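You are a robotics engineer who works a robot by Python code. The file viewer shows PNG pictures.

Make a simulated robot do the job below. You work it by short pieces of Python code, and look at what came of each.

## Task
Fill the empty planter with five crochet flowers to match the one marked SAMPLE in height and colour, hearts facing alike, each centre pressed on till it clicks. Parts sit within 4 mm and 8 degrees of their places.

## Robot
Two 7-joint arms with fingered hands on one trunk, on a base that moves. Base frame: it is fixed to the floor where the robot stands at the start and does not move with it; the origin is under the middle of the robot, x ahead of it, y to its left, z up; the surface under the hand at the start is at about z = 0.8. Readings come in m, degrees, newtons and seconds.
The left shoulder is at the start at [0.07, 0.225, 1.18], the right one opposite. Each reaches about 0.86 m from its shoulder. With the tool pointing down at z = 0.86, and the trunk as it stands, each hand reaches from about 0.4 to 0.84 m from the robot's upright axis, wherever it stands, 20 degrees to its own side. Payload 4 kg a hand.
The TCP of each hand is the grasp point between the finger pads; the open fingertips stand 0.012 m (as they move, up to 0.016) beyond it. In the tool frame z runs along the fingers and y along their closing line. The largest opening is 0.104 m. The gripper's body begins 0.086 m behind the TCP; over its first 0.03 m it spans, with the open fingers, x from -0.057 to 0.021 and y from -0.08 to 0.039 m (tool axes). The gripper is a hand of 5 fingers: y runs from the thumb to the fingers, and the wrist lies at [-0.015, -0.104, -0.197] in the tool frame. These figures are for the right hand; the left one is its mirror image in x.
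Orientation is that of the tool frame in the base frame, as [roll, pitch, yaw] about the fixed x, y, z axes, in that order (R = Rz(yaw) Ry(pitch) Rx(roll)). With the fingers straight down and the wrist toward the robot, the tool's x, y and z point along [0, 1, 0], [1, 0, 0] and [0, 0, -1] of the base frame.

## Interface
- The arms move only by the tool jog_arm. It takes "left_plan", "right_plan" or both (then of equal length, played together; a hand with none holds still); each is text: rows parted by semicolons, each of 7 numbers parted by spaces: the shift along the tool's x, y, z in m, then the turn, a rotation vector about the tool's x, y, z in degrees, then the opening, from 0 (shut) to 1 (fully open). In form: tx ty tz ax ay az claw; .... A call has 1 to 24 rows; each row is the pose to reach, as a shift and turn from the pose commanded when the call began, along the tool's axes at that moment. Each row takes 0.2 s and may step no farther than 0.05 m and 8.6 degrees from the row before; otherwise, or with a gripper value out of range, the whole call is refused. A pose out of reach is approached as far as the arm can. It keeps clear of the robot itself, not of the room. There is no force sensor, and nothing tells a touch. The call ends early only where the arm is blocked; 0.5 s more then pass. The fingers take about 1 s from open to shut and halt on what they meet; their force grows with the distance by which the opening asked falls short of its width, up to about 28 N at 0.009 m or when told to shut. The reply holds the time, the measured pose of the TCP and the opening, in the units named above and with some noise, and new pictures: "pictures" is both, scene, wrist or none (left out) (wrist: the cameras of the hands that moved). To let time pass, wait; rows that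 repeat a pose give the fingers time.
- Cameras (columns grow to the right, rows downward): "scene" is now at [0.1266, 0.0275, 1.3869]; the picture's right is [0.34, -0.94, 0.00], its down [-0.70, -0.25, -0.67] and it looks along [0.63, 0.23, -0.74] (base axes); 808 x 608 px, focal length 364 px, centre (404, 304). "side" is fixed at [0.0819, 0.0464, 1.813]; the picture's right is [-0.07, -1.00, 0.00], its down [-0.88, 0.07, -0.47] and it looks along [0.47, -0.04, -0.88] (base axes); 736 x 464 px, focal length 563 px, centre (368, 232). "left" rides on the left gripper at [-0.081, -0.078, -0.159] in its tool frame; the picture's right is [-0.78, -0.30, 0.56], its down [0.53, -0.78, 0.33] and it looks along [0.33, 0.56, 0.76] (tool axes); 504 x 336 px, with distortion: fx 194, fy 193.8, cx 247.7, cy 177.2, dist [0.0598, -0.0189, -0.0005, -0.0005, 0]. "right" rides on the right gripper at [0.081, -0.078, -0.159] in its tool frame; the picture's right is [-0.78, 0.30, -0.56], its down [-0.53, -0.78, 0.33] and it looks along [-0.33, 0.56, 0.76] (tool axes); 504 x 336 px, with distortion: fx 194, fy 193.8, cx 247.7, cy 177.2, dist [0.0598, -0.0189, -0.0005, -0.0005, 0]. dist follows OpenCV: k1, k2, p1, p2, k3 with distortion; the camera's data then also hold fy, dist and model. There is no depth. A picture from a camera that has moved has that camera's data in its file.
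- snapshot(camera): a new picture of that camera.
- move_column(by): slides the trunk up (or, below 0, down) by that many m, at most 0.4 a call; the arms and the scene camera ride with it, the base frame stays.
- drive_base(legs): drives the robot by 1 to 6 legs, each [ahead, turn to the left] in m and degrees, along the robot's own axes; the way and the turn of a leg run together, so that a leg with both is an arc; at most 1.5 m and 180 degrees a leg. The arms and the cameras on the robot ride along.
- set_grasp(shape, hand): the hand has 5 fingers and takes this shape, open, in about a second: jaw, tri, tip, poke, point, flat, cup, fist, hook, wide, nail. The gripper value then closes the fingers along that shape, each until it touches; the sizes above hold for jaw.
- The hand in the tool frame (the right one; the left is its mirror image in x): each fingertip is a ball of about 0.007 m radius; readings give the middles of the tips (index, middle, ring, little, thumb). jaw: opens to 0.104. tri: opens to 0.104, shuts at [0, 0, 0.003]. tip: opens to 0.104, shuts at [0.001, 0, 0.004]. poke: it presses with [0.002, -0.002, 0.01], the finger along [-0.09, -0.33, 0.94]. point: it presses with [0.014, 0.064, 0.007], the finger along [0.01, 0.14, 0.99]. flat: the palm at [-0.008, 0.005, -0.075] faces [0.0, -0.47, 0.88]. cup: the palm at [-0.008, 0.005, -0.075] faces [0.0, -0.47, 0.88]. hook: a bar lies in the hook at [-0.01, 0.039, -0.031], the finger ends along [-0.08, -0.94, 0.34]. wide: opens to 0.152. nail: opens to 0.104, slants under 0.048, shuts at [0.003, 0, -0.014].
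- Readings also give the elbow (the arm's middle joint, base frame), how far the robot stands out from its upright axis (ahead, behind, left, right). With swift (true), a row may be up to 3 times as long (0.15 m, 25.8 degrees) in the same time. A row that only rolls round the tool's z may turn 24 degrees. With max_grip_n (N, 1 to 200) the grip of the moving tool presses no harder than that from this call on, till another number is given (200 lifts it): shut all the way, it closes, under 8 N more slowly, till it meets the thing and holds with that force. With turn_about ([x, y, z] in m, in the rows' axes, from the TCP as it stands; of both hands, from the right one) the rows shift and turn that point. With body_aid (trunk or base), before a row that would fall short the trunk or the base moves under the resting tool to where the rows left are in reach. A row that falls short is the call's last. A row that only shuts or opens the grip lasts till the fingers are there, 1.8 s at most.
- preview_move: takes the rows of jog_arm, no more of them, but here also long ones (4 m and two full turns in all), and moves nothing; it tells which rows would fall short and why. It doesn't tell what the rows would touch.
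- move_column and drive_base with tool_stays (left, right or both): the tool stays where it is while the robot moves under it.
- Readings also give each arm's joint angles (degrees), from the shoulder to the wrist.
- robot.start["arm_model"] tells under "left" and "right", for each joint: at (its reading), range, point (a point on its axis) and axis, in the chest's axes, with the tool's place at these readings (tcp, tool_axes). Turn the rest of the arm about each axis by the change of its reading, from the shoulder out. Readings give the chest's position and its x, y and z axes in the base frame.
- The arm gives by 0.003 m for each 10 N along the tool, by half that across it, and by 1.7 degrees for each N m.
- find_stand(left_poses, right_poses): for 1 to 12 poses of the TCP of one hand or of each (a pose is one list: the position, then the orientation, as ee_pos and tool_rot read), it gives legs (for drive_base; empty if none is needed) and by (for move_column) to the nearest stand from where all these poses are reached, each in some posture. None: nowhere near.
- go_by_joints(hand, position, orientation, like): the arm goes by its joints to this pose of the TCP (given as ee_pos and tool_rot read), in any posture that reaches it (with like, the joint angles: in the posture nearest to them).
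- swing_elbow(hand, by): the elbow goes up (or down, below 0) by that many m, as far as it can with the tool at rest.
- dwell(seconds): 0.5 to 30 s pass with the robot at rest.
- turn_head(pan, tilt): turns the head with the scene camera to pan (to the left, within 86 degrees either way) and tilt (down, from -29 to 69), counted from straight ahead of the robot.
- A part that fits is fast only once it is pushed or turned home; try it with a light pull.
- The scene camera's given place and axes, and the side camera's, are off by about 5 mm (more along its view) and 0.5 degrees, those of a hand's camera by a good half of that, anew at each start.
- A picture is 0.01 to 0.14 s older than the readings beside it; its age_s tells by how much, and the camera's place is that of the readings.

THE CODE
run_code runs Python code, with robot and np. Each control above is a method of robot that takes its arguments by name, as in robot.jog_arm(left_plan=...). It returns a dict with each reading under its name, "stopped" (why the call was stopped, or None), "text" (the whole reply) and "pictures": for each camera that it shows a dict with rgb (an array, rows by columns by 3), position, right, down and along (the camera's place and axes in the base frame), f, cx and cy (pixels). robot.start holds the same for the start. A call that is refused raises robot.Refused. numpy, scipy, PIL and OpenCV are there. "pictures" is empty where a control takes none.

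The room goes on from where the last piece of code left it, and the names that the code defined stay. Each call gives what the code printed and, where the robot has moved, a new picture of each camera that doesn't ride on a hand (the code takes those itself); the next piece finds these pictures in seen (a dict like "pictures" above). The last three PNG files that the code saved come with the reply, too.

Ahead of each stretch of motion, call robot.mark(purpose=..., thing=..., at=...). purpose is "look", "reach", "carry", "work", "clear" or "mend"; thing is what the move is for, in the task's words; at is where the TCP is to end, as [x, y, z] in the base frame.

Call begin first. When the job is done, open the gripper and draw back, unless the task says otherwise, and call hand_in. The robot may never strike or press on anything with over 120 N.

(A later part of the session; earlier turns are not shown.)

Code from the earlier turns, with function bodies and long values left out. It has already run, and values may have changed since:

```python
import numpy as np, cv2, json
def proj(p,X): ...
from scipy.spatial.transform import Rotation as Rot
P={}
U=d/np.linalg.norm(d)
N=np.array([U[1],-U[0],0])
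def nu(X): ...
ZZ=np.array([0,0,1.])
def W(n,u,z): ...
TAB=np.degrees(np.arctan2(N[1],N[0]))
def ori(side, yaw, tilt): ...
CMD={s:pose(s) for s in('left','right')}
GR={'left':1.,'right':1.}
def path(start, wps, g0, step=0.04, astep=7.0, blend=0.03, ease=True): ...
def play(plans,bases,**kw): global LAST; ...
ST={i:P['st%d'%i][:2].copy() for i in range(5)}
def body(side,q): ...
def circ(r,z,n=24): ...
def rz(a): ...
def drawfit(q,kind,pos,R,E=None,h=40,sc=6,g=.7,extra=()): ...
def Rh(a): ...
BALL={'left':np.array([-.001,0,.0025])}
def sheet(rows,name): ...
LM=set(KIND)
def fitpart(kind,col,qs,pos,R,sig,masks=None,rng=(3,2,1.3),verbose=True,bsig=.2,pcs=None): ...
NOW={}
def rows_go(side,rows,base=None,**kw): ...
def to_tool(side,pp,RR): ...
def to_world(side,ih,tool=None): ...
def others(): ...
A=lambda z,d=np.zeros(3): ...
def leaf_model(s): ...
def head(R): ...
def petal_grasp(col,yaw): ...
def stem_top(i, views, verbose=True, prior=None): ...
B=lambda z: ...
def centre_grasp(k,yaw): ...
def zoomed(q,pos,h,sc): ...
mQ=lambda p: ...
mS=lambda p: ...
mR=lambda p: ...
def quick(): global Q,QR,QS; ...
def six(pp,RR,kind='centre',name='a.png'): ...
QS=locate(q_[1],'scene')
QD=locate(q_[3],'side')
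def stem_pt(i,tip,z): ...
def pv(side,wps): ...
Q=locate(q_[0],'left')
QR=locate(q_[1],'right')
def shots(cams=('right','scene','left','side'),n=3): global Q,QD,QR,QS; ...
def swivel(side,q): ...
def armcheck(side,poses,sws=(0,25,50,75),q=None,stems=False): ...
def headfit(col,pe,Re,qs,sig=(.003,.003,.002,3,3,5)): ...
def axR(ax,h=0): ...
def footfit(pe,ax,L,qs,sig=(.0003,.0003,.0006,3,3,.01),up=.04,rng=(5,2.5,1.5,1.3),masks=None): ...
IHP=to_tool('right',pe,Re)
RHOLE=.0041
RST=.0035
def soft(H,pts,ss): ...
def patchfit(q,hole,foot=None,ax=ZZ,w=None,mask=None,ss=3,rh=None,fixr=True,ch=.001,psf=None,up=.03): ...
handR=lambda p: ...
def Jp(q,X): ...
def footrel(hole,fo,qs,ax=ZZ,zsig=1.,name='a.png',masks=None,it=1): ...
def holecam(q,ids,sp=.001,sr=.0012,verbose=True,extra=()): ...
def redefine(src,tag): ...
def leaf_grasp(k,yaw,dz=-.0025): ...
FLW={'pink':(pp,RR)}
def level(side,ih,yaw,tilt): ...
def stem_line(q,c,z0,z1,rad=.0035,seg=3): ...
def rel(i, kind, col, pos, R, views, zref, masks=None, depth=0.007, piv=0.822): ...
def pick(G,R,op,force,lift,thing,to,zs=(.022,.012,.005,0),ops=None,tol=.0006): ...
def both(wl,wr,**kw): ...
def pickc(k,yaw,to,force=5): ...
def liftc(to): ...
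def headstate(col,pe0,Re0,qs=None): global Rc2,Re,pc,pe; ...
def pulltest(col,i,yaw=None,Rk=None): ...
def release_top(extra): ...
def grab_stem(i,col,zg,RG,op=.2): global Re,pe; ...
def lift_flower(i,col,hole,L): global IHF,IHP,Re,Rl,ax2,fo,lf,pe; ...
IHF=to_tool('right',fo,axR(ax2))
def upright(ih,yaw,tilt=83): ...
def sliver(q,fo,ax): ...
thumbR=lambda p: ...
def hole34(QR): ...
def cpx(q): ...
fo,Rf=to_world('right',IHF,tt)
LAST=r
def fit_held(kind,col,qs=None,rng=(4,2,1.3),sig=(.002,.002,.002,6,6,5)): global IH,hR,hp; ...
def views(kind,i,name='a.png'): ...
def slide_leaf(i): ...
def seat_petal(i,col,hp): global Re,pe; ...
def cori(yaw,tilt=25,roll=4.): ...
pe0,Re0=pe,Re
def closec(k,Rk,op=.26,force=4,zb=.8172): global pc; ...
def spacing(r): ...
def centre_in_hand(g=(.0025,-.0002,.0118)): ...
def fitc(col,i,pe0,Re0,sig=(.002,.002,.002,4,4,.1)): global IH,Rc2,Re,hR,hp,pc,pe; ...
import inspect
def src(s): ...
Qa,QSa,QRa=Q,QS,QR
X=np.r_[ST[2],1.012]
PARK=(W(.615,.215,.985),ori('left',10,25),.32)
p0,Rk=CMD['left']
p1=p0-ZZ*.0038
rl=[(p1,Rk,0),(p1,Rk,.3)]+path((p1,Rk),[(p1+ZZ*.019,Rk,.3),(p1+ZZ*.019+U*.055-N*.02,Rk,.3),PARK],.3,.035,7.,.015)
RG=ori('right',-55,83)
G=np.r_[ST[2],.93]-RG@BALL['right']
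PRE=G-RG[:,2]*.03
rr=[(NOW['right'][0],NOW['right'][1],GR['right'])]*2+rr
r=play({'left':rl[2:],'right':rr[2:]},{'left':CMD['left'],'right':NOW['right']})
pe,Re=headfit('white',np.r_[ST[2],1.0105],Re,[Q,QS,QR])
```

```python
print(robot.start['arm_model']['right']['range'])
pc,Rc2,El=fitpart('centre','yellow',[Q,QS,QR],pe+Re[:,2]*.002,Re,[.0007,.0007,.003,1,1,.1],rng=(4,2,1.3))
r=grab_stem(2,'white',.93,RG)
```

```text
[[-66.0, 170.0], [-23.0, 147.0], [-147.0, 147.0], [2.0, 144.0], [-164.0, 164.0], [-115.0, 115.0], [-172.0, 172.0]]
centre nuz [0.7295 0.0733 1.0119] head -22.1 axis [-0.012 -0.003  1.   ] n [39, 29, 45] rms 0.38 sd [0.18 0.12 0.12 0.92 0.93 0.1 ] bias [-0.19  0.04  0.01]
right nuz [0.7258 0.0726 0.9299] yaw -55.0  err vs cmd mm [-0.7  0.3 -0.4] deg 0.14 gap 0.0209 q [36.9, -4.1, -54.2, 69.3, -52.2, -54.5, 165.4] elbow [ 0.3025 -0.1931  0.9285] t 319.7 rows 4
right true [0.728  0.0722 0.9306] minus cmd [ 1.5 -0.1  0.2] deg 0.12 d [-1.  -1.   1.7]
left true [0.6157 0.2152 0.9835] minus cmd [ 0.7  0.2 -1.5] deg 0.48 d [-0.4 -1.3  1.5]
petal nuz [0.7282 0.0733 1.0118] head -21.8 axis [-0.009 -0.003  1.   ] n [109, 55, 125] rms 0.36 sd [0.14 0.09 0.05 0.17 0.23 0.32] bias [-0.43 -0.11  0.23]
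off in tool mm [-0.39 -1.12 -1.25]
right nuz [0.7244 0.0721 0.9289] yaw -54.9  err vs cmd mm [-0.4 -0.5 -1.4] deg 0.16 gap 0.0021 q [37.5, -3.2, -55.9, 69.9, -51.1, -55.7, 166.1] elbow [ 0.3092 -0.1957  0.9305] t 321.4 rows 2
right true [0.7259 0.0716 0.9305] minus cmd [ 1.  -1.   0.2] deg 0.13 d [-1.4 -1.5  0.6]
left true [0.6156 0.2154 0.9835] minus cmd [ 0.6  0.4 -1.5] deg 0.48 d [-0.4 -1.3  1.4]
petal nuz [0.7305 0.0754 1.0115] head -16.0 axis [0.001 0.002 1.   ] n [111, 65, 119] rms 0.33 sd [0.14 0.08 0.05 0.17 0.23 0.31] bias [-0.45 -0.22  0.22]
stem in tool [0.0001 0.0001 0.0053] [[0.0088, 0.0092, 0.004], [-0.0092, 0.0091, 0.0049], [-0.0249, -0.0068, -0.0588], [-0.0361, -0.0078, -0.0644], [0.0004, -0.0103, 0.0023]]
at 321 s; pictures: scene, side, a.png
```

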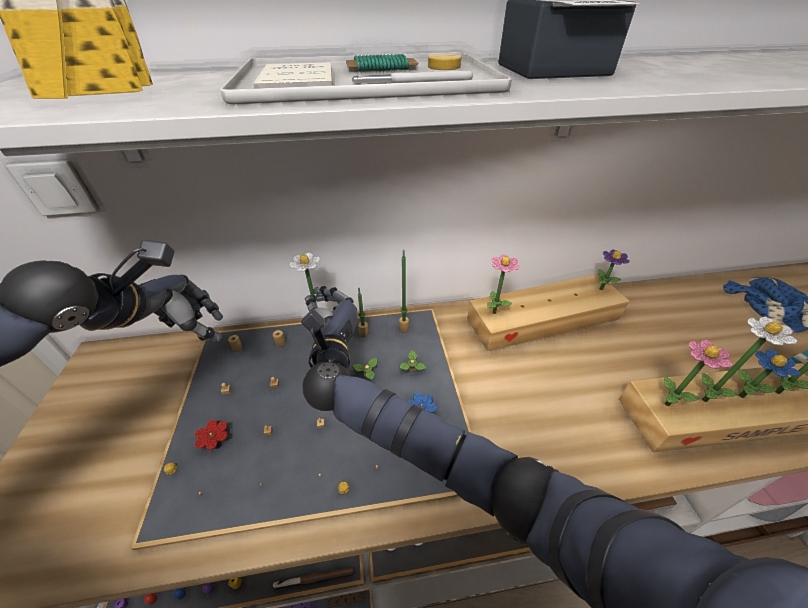

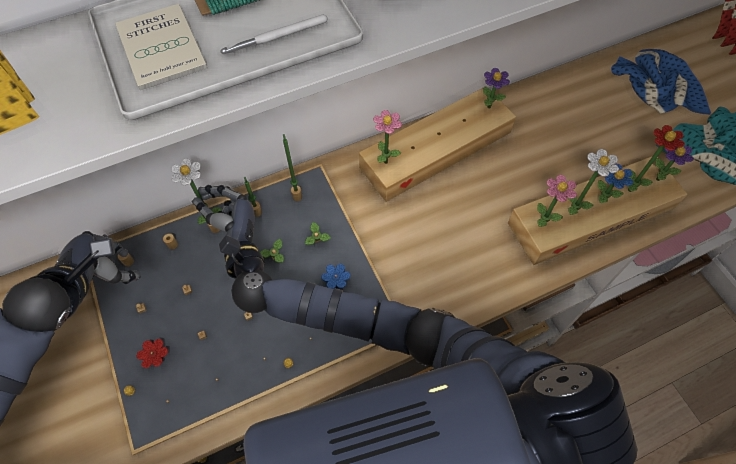

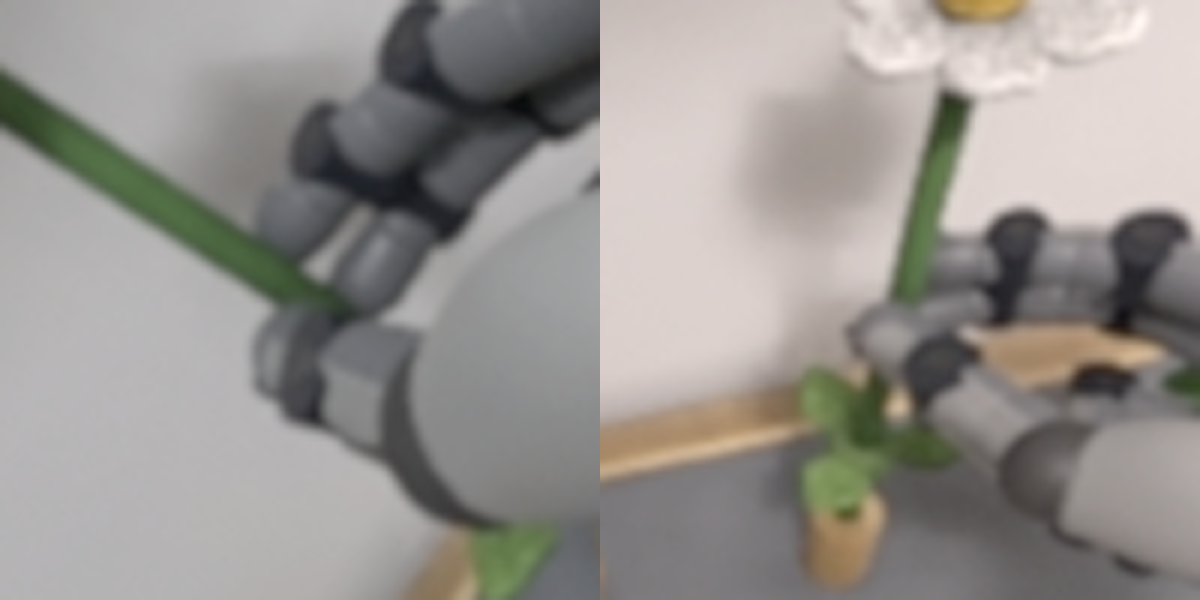

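```python
lift_flower(2,'white',P['h1'],.2022)
print(pe[2]-fo[2])
```

```text
right nuz [0.7189 0.0714 0.9869] yaw -54.9  err vs cmd mm [-2.1 -1.5 -0.4] deg 0.22 gap 0.0019 q [41.7, -1.2, -57.2, 78.5, -42.2, -62.1, 158.3] elbow [ 0.3254 -0.2096  0.9467] t 322.8 rows 5
right true [0.721  0.0721 0.9882] minus cmd [ 0.  -0.8  0.9] deg 0.22 d [-2.1 -0.6  1.3]
left true [0.6157 0.2154 0.9833] minus cmd [ 0.7  0.4 -1.7] deg 0.51 d [-0.2 -1.   1.6]
petal nuz [0.7261 0.0751 1.0688] head -16.8 axis [-0.002 -0.002  1.   ] n [136, 69, 104] rms 0.47 sd [0.16 0.07 0.06 0.14 0.18 0.28] bias [-0.31 -0.15 -0.03]
petal in tool [ 0.0807  0.0005 -0.0042] [[0.0088, 0.0092, 0.004], [-0.0094, 0.0089, 0.0046], [-0.0255, -0.0074, -0.0595], [-0.0366, -0.0073, -0.0667], [0.0004, -0.0103, 0.0023]]
foot [0.7249 0.0757 0.8658] axis [ 0.0062 -0.0031  1.    ] top shift [ 0.02 -0.01 -0.77] n [29, 43]
foot in tool [-0.1207 -0.0006  0.0205] axis [ 0.9926  0.0054 -0.1216]
0.20296514501046303
at 323 s; pictures: scene, side, a.png
```

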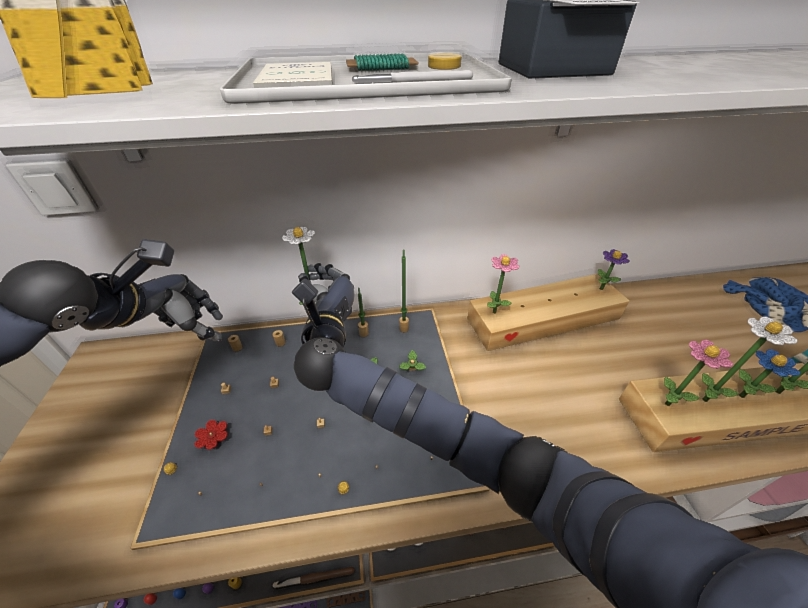

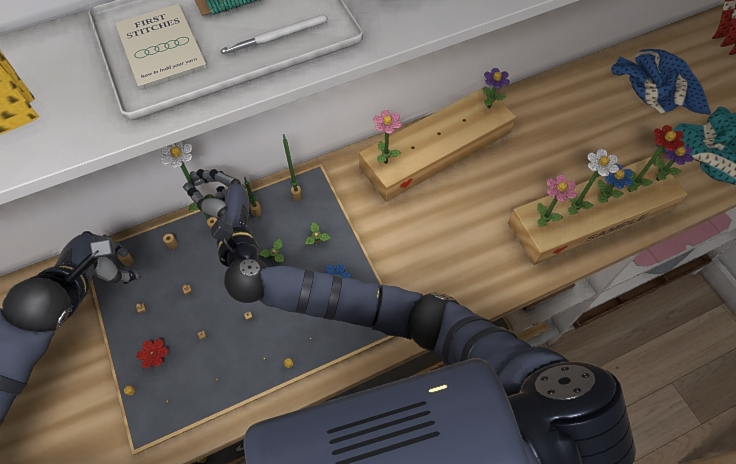

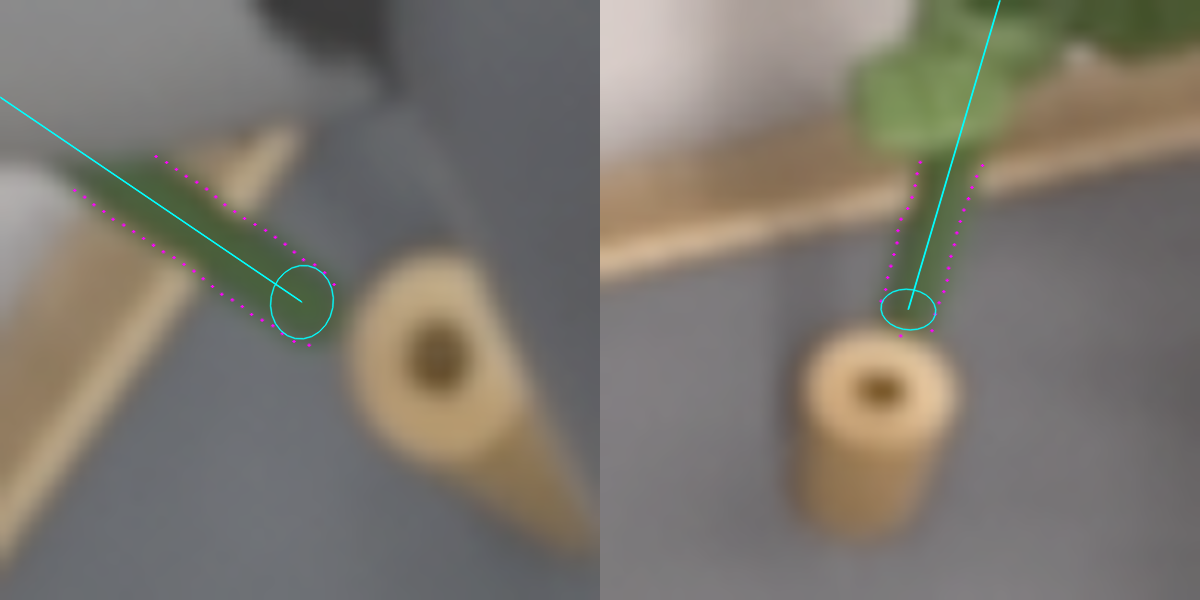

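```python
RP=upright(IHF,-60); HOV=P['h1']+ZZ*.011-RP@IHF[0]; print(nu(HOV))
def camat(side,p,R):
    q=dict(Q if side=='left' else QR); tp,tR=NOW[side]; D=R@tR.T
    q['position']=p+D@(q['position']-tp)
    for k in('right','down','along'): q[k]=D@q[k]
    return q
Gl,RL=leaf_grasp('lp4',20); print(nu(Gl))
for p_,R_ in[(Gl+ZZ*.028,RL),(Gl+ZZ*.07+U*.02,RL),(Gl+ZZ*.1+U*.04,ori('left',15,25)),(Gl+ZZ*.1+U*.04,ori('left',5,25))]:
    q=camat('left',p_,R_); print(nu(p_),proj(q,P['h1']).round(),proj(q,P['h2']).round(),Jp(q,P['h1']).round(2).tolist())
q=camat('right',HOV,RP); print([proj(q,P['h%d'%i]).round() for i in range(5)],proj(q,P['h1']+ZZ*.011),Jp(q,P['h1']).round(2))
wr=[(W(.625,.02,.993),upright(IHF,-56),0),(W(.615,-.37,.993),RP,0),(HOV,RP,0)]
print(pv('right',wr))
armcheck('right',[(w[0],w[1]) for w in wr]+[(HOV-ZZ*.045,RP)],sws=(15,30,45,60)); print(swivel('right',np.array(LAST['right_joint angles'])))
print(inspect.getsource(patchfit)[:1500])
```

```text
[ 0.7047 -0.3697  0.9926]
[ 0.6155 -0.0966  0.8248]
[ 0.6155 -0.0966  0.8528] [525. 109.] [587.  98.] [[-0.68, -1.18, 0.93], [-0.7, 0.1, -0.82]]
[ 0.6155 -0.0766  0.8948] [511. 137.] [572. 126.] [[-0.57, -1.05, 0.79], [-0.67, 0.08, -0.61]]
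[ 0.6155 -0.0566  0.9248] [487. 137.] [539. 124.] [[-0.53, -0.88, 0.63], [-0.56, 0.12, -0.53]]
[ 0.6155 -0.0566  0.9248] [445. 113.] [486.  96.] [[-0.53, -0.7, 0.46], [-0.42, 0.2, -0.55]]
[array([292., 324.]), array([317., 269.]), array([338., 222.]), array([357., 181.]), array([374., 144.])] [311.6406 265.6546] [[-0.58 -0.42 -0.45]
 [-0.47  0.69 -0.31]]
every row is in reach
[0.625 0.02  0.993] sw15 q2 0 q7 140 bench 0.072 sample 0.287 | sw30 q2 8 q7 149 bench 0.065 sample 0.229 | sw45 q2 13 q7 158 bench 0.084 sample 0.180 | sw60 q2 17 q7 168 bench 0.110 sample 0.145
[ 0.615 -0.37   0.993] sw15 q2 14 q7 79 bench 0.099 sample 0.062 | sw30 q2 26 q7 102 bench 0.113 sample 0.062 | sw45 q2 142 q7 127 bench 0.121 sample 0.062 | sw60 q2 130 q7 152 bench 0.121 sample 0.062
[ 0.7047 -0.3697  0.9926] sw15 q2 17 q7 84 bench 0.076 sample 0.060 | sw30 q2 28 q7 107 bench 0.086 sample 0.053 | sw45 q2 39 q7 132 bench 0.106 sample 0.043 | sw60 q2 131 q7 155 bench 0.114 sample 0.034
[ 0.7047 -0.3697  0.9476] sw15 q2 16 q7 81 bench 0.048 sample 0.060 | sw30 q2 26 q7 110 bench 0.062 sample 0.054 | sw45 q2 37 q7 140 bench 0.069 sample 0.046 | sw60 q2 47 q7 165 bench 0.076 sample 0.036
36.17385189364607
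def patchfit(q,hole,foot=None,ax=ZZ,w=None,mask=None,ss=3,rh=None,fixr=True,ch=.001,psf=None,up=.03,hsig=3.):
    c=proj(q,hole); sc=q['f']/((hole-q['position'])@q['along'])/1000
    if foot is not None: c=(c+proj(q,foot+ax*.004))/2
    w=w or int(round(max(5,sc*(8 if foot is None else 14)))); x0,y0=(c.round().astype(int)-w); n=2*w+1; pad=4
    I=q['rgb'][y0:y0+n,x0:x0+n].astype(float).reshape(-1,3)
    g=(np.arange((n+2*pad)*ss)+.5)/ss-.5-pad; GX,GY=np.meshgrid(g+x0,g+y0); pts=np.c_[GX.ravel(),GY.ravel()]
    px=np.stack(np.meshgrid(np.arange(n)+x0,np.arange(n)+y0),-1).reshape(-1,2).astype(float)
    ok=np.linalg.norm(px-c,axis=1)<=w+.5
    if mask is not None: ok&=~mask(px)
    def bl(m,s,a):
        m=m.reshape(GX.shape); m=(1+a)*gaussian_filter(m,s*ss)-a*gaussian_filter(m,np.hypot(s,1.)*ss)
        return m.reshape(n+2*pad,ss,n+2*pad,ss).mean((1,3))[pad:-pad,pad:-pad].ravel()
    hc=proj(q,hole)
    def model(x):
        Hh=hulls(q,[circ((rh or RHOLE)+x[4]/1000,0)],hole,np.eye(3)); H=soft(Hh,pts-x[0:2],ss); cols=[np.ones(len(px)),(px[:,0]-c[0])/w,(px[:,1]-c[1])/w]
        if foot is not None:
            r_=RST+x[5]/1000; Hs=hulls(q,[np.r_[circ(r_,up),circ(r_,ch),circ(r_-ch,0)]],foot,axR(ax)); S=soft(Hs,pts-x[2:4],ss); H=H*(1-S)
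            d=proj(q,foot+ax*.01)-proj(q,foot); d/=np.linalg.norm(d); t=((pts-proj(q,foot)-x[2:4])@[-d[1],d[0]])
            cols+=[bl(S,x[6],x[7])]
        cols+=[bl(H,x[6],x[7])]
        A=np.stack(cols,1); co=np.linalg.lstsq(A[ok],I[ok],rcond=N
at 323 s; pictures: scene, side
```

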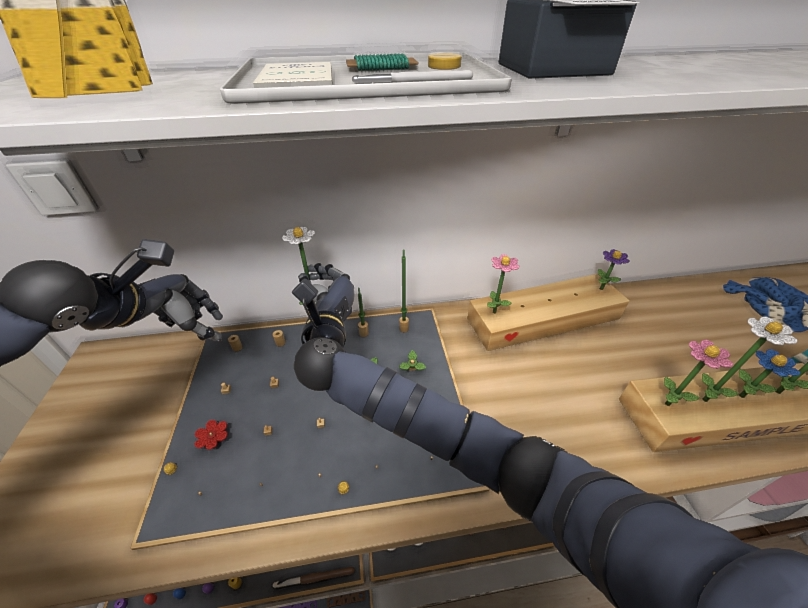

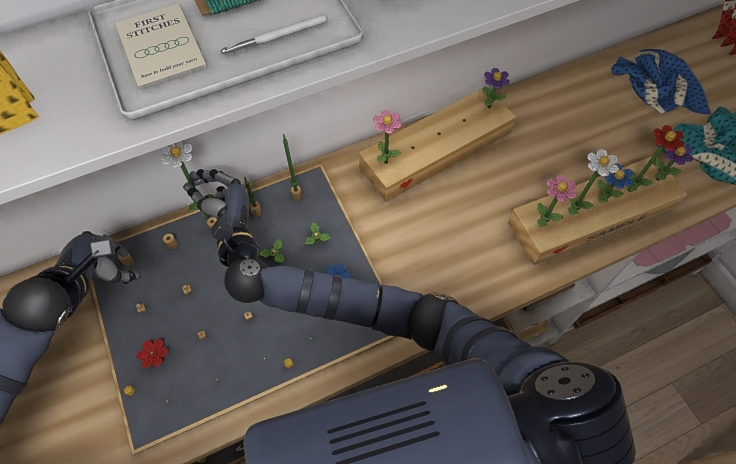

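```python
robot.mark(purpose='carry',thing='white flower',at=(HOV-ZZ*.044).tolist())
rr=path(NOW['right'],[(W(.622,.025,.994),upright(IHF,-56),0),(W(.617,-.372,.995),RP,0),(HOV,RP,0)],0,.03,5.,.045)
LP=(W(.6155,-.066,.915),ori('left',10,25),.32)
rl=path(NOW['left'],[(W(.6155,.02,.96),LP[1],.32),LP],GR['left'],.028,7.,.04)
rl=[(NOW['left'][0],NOW['left'][1],GR['left'])]*(len(rr)-len(rl))+rl
print(len(rr),[round(nu(a[0]-b[0])[1],2) for a,b in zip(rl,rr)])
r=play({'left':rl,'right':rr},{'left':NOW['left'],'right':NOW['right']})
shots(n=6); print('swivel',swivel('right',np.array(LAST['right_joint angles'])),r['right_fingertips'])
fo,Rf=to_world('right',IHF); pe,Re=to_world('right',IHP); print(nu(fo-P['h1'])*1000)
pe,Re=headfit('white',pe,Re,[QS,QR]); print(to_tool('right',pe,Re)[0],IHP[0])
cc=[P['h1']+circ(RHOLE,0),fo+circ(RST,0)]
sheet([[Q['rgb'],QR['rgb']],[drawfit(q,None,fo,Re,h=h,sc=s,extra=cc) for q,h,s in((Q,24,8),(QS,16,12),(QR,24,8),(QD,16,12))]],'a.png')
```

```text
22 [np.float64(0.15), np.float64(0.16), np.float64(0.17), np.float64(0.19), np.float64(0.21), np.float64(0.24), np.float64(0.27), np.float64(0.3), np.float64(0.33), np.float64(0.36), np.float64(0.37), np.float64(0.37), np.float64(0.37), np.float64(0.37), np.float64(0.38), np.float64(0.38), np.float64(0.38), np.float64(0.37), np.float64(0.35), np.float64(0.33), np.float64(0.31), np.float64(0.3)]
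left nuz [ 0.6139 -0.0675  0.9156] yaw 9.7  err vs cmd mm [-1.6 -1.5  0.6] deg 0.31 gap 0.0336 q [67.1, 18.8, -78.7, 96.7, 32.1, -71.4, 97.6] elbow [0.3954 0.3025 1.0668] t 327.6 rows 22
right nuz [ 0.7039 -0.3698  0.9906] yaw -60.3  err vs cmd mm [-0.8 -0.1 -2. ] deg 0.48 gap 0.0024 q [15.7, 42.3, -14.9, 98.1, -11.7, -28.8, 141.2] elbow [ 0.183  -0.4517  0.9514] t 327.6 rows 22
no landmarks
right true [ 0.7039 -0.3698  0.9906] minus cmd [-0.8 -0.1 -2. ] deg 0.48 d [0. 0. 0.]
left true [ 0.6133 -0.0673  0.9152] minus cmd [-2.2 -1.3  0.2] deg 0.32 d [-0.1  0.8 -0. ]
swivel 49.85706920080582 [[0.0088, 0.0092, 0.004], [-0.0084, 0.0087, 0.004], [-0.0255, -0.0074, -0.0595], [-0.0366, -0.0073, -0.0667], [0.0004, -0.0103, 0.0023]]
[ 0.0466 -0.1947  9.0679]
petal nuz [ 0.7111 -0.3679  1.0712] head -22.7 axis [0.009 0.009 1.   ] n [66, 110] rms 0.40 sd [0.3  0.17 0.07 0.21 0.32 0.66] bias [-0.03  0.12]
[ 0.0809  0.0027 -0.0021] [ 0.0807  0.0005 -0.0042]
at 328 s; pictures: scene, side, a.png
```

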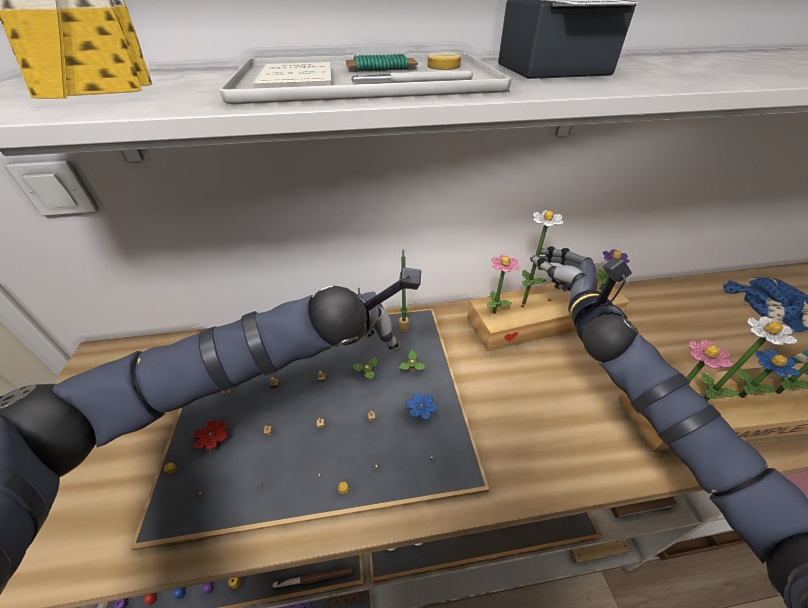

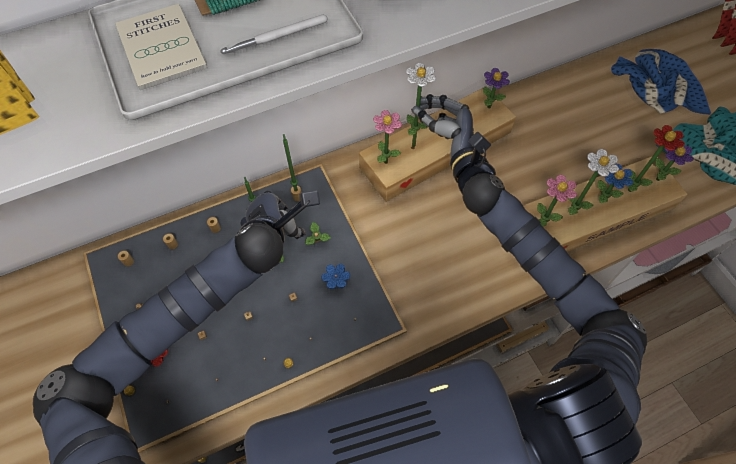

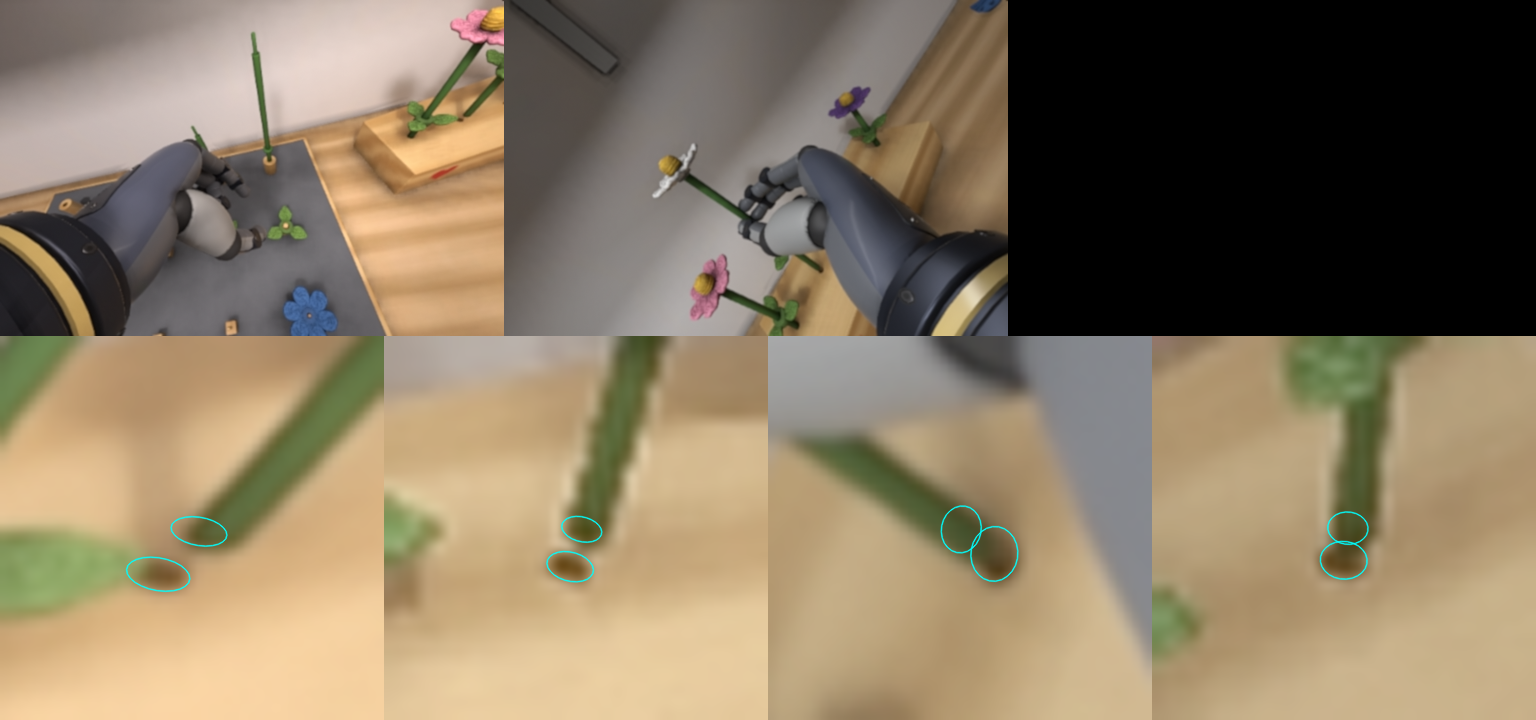

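```python
def footrel2(hole,fo,qs,ax=ZZ,zsig=1.,name='a.png',masks={},sg={}):
    A_=[];b=[];rows=[]
    for q in qs:
        x,im,e=patchfit(q,hole,fo,ax,mask=masks.get(q['cam'],handR if q['cam']=='right' else None)); rows.append(im); J=Jp(q,fo); s=sg.get(q['cam'],.2 if q['cam'] in('right','left') else .15)
        d=x[2:4]-x[:2]; print(q['cam'],x[:4].round(2),'e %.1f'%e,'alone (n,u) mm',np.linalg.solve(J[:,:2],d).round(2),'per mm z',np.linalg.solve(J[:,:2],-J[:,2]).round(2)); A_+=list(J/s); b+=list(d/s)
    A_.append(np.array([0,0,1/zsig])); b.append(0); A_=np.array(A_); x=np.linalg.lstsq(A_,np.array(b),rcond=None)[0]
    f2=fo+(x[0]*N+x[1]*U+x[2]*ZZ)/1000; print('foot - hole mm',(nu(f2-hole)*1000).round(2),'sd',np.sqrt(np.diag(np.linalg.inv(A_.T@A_))).round(2),'res',(A_@x-b).round(1)); sheet([rows[i:i+2] for i in range(0,len(rows),2)],name); return f2
hx=proj(Q,P['h1']); ml=lambda p:p[:,0]<hx[0]-1.5
f1=fo-N*.002-U*.001; ax=(pe-f1)/np.linalg.norm(pe-f1)
f2=footrel2(P['h1'],f1,[Q,QS,QR,QD],ax,masks={'left':ml})
print(RHOLE,RST,nu(pe-f2),np.linalg.norm(pe-f2))
```

```text
left [ 0.33 -0.2  -1.25  1.21] e 10.1 alone (n,u) mm [-1.71  3.1 ] per mm z [-0.76  1.22]
scene [-0.06  0.01 -0.54  0.36] e 8.0 alone (n,u) mm [-0.93  1.47] per mm z [-1.03  0.65]
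right [0.   0.34 2.74 2.7 ] e 8.6 alone (n,u) mm [-4.83  0.18] per mm z [-0.77 -0.04]
side [-0.06  0.07 -0.41  0.36] e 6.9 alone (n,u) mm [-0.37  1.01] per mm z [-0.65  0.4 ]
foot - hole mm [-2.73 -0.56  6.84] sd [0.22 0.2  0.26] res [ 1.1  2.1  0.8  4.5 -7.6 -4.1  1.2  4.9 -2.2]
0.0041 0.0035 [ 0.0043 -0.0004  0.2052] 0.205213324318315
at 328 s; pictures: a.png
```

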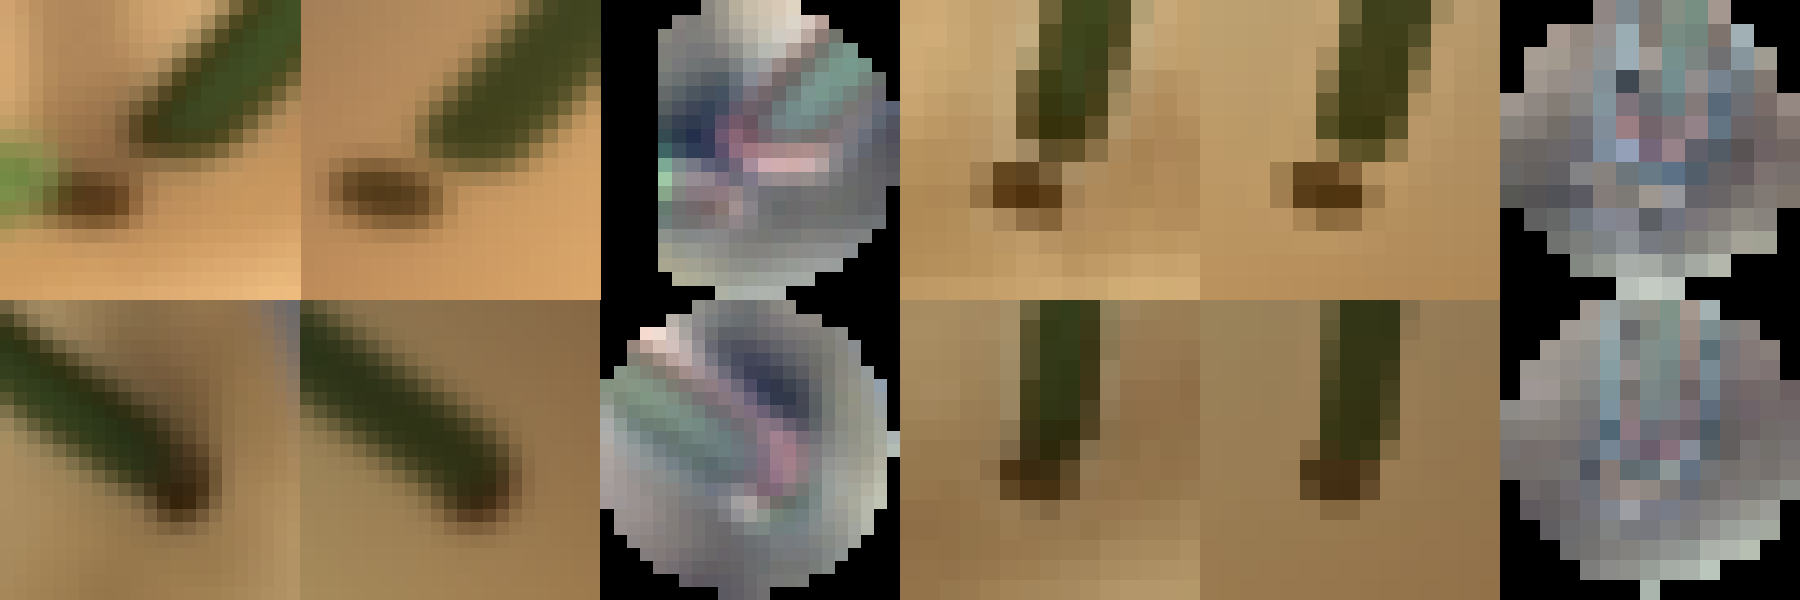

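```python
def footlat(hole,fo,qs,ax=ZZ,zsig=1.5,name='a.png',masks={},sal={'right':5.}):
    A_=[];b=[];rows=[]
    for q in qs:
        x,im,e=patchfit(q,hole,fo,ax,mask=masks.get(q['cam'],handR if q['cam']=='right' else None)); rows.append(im); J=Jp(q,fo); s=.2 if q['cam'] in('right','left') else .15
        d=x[2:4]-x[:2]; a=J[:,2]/np.linalg.norm(J[:,2]); l=np.array([-a[1],a[0]]); sa=sal.get(q['cam'],1.)
        g=(l@J)[:2]; print(q['cam'],x[:4].round(2),'e %.1f'%e,'lateral dir',(g/np.linalg.norm(g)).round(2),'mm %.2f'%(l@d/np.linalg.norm(g)),'along px %.2f'%(a@d)); A_+=[l@J/s,a@J/sa]; b+=[l@d/s,a@d/sa]
    A_.append(np.array([0,0,1/zsig])); b.append(0); A_=np.array(A_); x=np.linalg.lstsq(A_,np.array(b),rcond=None)[0]
    f2=fo+(x[0]*N+x[1]*U+x[2]*ZZ)/1000; print('foot - hole mm',(nu(f2-hole)*1000).round(2),'sd',np.sqrt(np.diag(np.linalg.inv(A_.T@A_))).round(2),'res',(A_@x-b).round(1)); sheet([rows[i:i+2] for i in range(0,len(rows),2)],name); return f2
f2=footlat(P['h1'],f1,[Q,QS,QR,QD],ax,masks={'left':ml})
def correct(f2,ax,hole,dz,rot=True):
    p0,R0=CMD['right']; r_=np.cross(ax,ZZ) if rot else np.zeros(3); D=Rot.from_rotvec(r_).as_matrix(); tp=NOW['right'][0]
    ft_=np.r_[hole[:2],f2[2]+dz]; return p0+(ft_+D@(tp-f2)-tp),D@R0
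ax=(pe-f2)/np.linalg.norm(pe-f2); print(nu(ax))
IHF=to_tool('right',f2,axR(ax)); IHP=to_tool('right',pe,Re)
p1,R1=correct(f2,ax,P['h1'],-.003); print(nu(p1-CMD['right'][0])*1000)
r=rows_go('right',[((p1+CMD['right'][0])/2,R1,0),(p1,R1,0)],base=CMD['right'])
shots(n=6); print(r['right_fingertips'])
fo,Rf=to_world('right',IHF); pe,Re=to_world('right',IHP); print(nu(fo-P['h1'])*1000)
pe,Re=headfit('white',pe,Re,[QS,QR]); print(to_tool('right',pe,Re)[0],IHP[0])
f2=footlat(P['h1'],fo,[Q,QS,QR,QD],ZZ,masks={'left':ml})
```

```text
left [ 0.33 -0.2  -1.25  1.21] e 10.1 lateral dir [-0.85 -0.53] mm -0.19 along px -2.11
scene [-0.06  0.01 -0.54  0.36] e 8.0 lateral dir [-0.53 -0.85] mm -0.74 along px -0.47
right [0.   0.34 2.74 2.7 ] e 8.6 lateral dir [ 0.06 -1.  ] mm -0.45 along px -3.59
side [-0.06  0.07 -0.41  0.36] e 6.9 lateral dir [-0.53 -0.85] mm -0.67 along px -0.33
foot - hole mm [-1.94 -0.6   7.83] sd [0.29 0.21 0.87] res [-0.6  0.7  0.8 -0.1 -0.6  0.6  0.5 -0.2 -0.8]
[ 0.0169 -0.0015  0.9999]
[-0.1547  0.7875 -3.0791]
right nuz [ 0.7025 -0.368   0.9875] yaw -60.3  err vs cmd mm [-2.1  0.9 -2. ] deg 0.33 gap 0.0024 q [15.0, 41.0, -14.0, 97.6, -13.6, -27.4, 141.4] elbow [ 0.1817 -0.4445  0.9489] t 328.4 rows 2
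no landmarks
right true [ 0.7025 -0.368   0.9875] minus cmd [-2.1  0.9 -2. ] deg 0.33 d [0. 0. 0.]
left true [ 0.6133 -0.0669  0.9154] minus cmd [-2.2 -0.9  0.4] deg 0.33 d [-0.2  0.8 -0. ]
[[0.0088, 0.0092, 0.004], [-0.0084, 0.0087, 0.004], [-0.0255, -0.0074, -0.0595], [-0.0366, -0.0073, -0.0667], [0.0004, -0.0103, 0.0023]]
[-1.7481  1.0834  4.7722]
petal nuz [ 0.7091 -0.366   1.0682] head -22.5 axis [-0.002  0.009  1.   ] n [63, 109] rms 0.44 sd [0.3  0.18 0.06 0.22 0.32 0.78] bias [-0.15  0.17]
[ 0.0809  0.0029 -0.0017] [ 0.0809  0.0027 -0.0021]
left [-0.18 -0.02  0.25 -0.52] e 9.0 lateral dir [-0.85 -0.53] mm -0.04 along px 0.66
scene [-0.12  0.02  0.07 -0.24] e 9.8 lateral dir [-0.53 -0.85] mm 0.23 along px 0.31
right [-0.91  0.75  2.85  2.26] e 8.8 lateral dir [ 0.06 -1.  ] mm 1.10 along px -3.95
side [-0.19 -0.16  0.24 -0.86] e 8.5 lateral dir [-0.52 -0.85] mm 0.73 along px 0.74
foot - hole mm [-1.03  0.04  4.72] sd [0.29 0.21 0.88] res [-0.1  0.   0.9  0.  -0.1  0.9 -0.7 -0.3 -0. ]
at 328 s; pictures: scene, side, a.png
```

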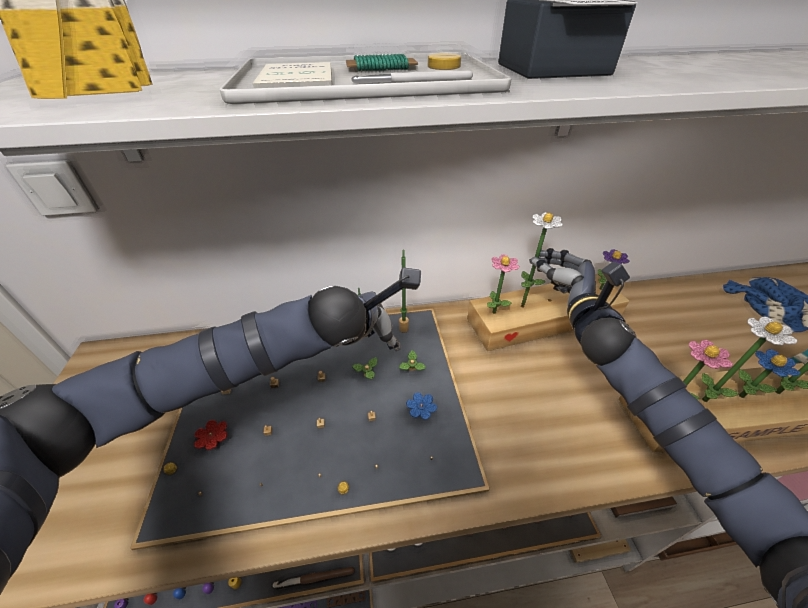

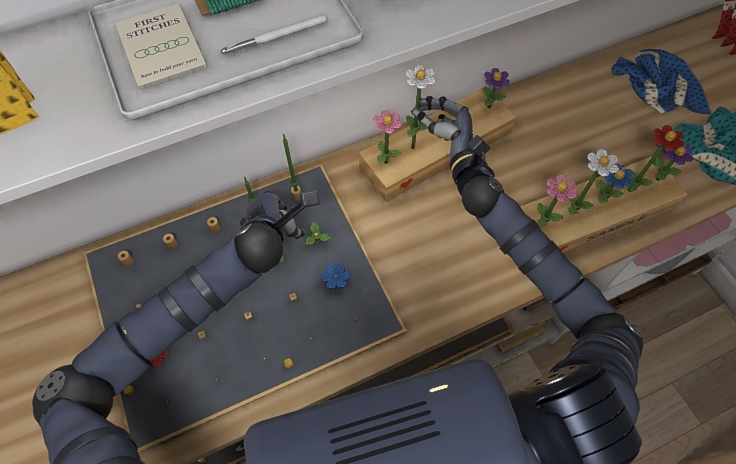

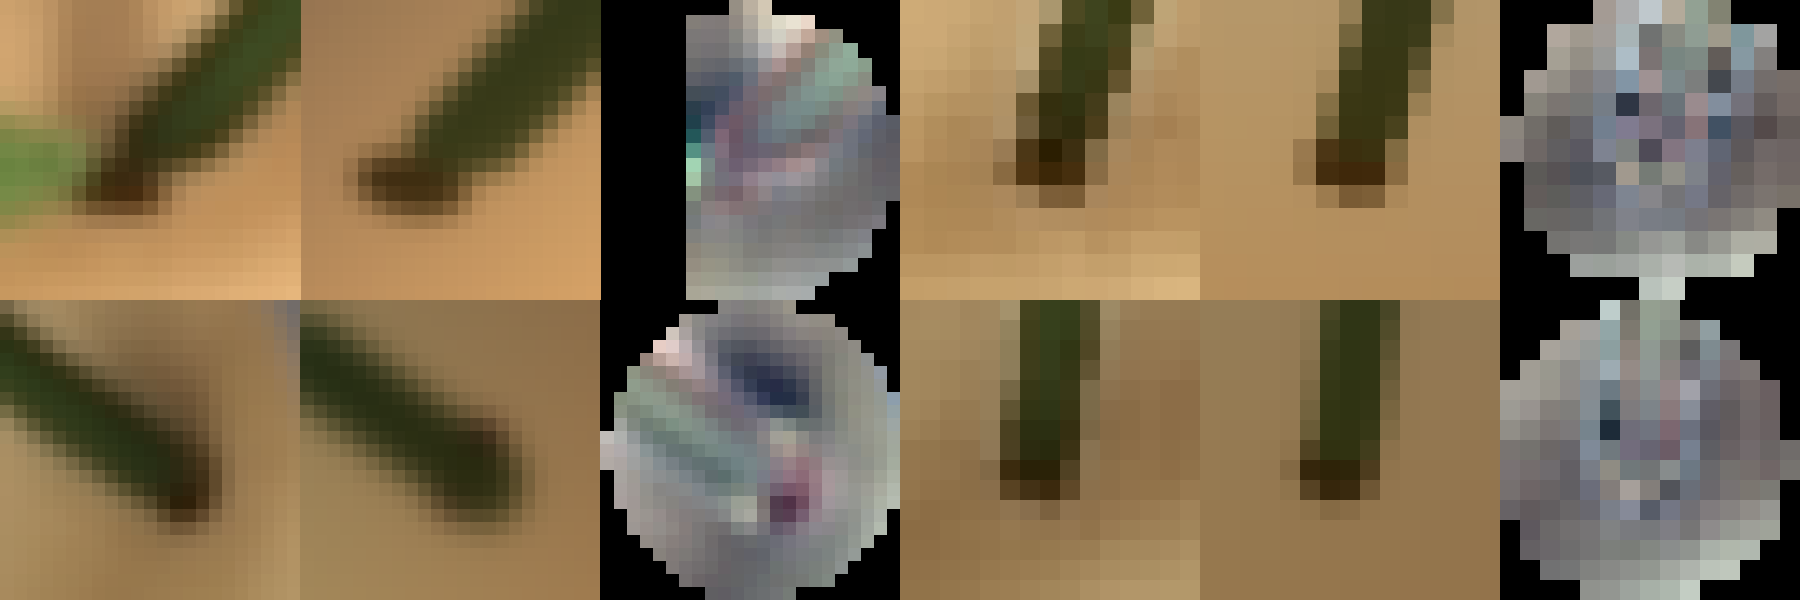

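```python
c0=cpx(QR); QR0=QR; IHP=to_tool('right',pe,Re); pe1=pe.copy()
p0,R0=CMD['right']; p1=p0+N*.0010-U*.0003
r=rows_go('right',[(p1-ZZ*.001,R0,0),(p1-ZZ*.004,R0,0),(p1-ZZ*.008,R0,0)],base=CMD['right'])
shots(n=4); print(r['right_fingertips'],'centre px shift',cpx(QR)-c0)
pe,Re=headfit('white',pe-ZZ*.008,Re,[QS,QR]); print(to_tool('right',pe,Re)[0],IHP[0],nu(pe-pe1)*1000)
cc=[P['h1']+circ(RHOLE,0)]
sheet([[drawfit(q,None,P['h1'],Re,h=h,sc=s,extra=cc) for q,h,s in((Q,24,8),(QS,16,12),(QR,24,8),(QD,16,12))]],'a.png')
```

```text
right nuz [ 0.7045 -0.3689  0.9804] yaw -60.1  err vs cmd mm [-1.1  0.3 -1.1] deg 0.28 gap 0.0024 q [14.7, 40.7, -14.3, 96.5, -15.4, -26.3, 143.1] elbow [ 0.1789 -0.4403  0.9446] t 329.3 rows 3
no landmarks
right true [ 0.7045 -0.3689  0.9804] minus cmd [-1.1  0.3 -1.1] deg 0.28 d [0. 0. 0.]
left true [ 0.6134 -0.0669  0.9155] minus cmd [-2.1 -0.9  0.5] deg 0.31 d [-0.2  0.7 -0. ]
[[0.0088, 0.0092, 0.004], [-0.0084, 0.0087, 0.004], [-0.0255, -0.0074, -0.0595], [-0.0366, -0.0073, -0.0667], [0.0004, -0.0103, 0.0023]] centre px shift [ 0.0624 -0.025 ]
petal nuz [ 0.7084 -0.3669  1.0614] head -21.7 axis [-0.01   0.004  1.   ] n [64, 113] rms 0.35 sd [0.31 0.18 0.06 0.21 0.31 0.72] bias [-0.17  0.05]
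[ 0.0809  0.0016 -0.004 ] [ 0.0809  0.0029 -0.0017] [-0.7717 -0.9438 -6.8199]
at 329 s; pictures: scene, side, a.png
```

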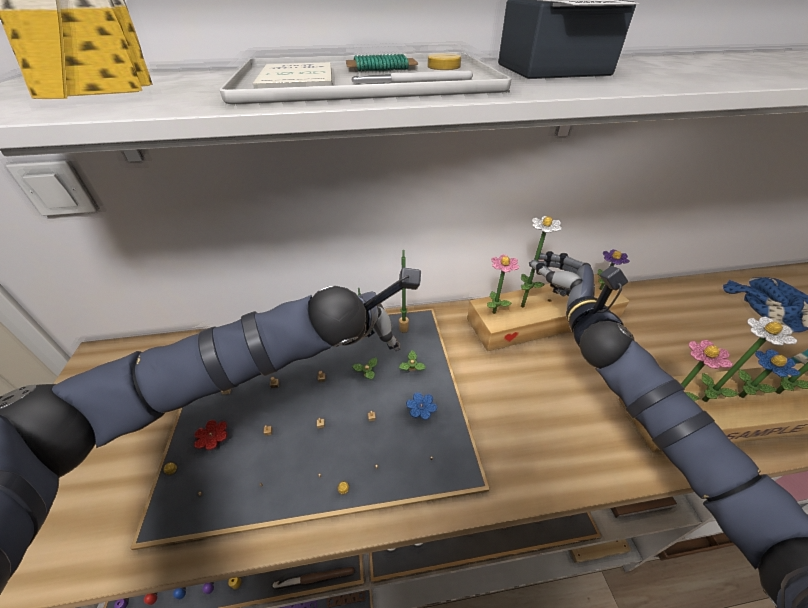

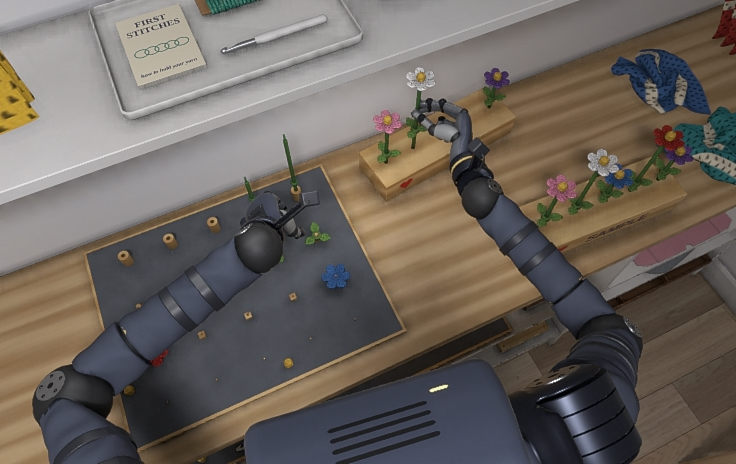

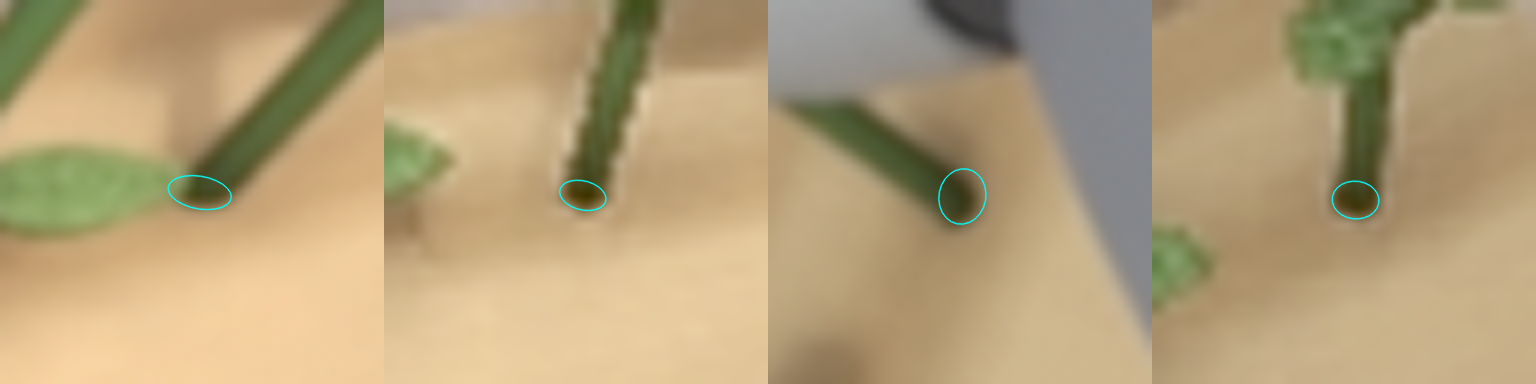

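```python
pe1=pe.copy(); p0,R0=CMD['right']
r=rows_go('right',[(p0-ZZ*.003,R0,0),(p0-ZZ*.006,R0,0)],base=CMD['right'])
shots(('right','scene'),n=4); print(r['right_fingertips'],'centre px shift',cpx(QR)-c0)
pe,Re=headfit('white',pe-ZZ*.006,Re,[QS,QR]); print(nu(pe-pe1)*1000)
```

```text
right nuz [ 0.7026 -0.369   0.9734] yaw -60.3  err vs cmd mm [-3.   0.3 -2. ] deg 0.35 gap 0.0024 q [14.1, 39.8, -13.8, 95.9, -16.4, -25.5, 143.0] elbow [ 0.1768 -0.4388  0.9395] t 330.1 rows 2
no landmarks
right true [ 0.7026 -0.369   0.9734] minus cmd [-3.   0.3 -2. ] deg 0.35 d [0. 0. 0.]
[[0.0088, 0.0092, 0.004], [-0.0084, 0.0087, 0.004], [-0.0255, -0.0074, -0.0595], [-0.0366, -0.0073, -0.0667], [0.0004, -0.0103, 0.0023]] centre px shift [ 0.162  -0.0162]
petal nuz [ 0.7076 -0.3663  1.0543] head -22.6 axis [-0.011 -0.001  1.   ] n [63, 113] rms 0.36 sd [0.32 0.19 0.07 0.21 0.34 0.76] bias [-0.09  0.1 ]
[-0.7957  0.6362 -7.1075]
at 330 s; pictures: scene, side
```

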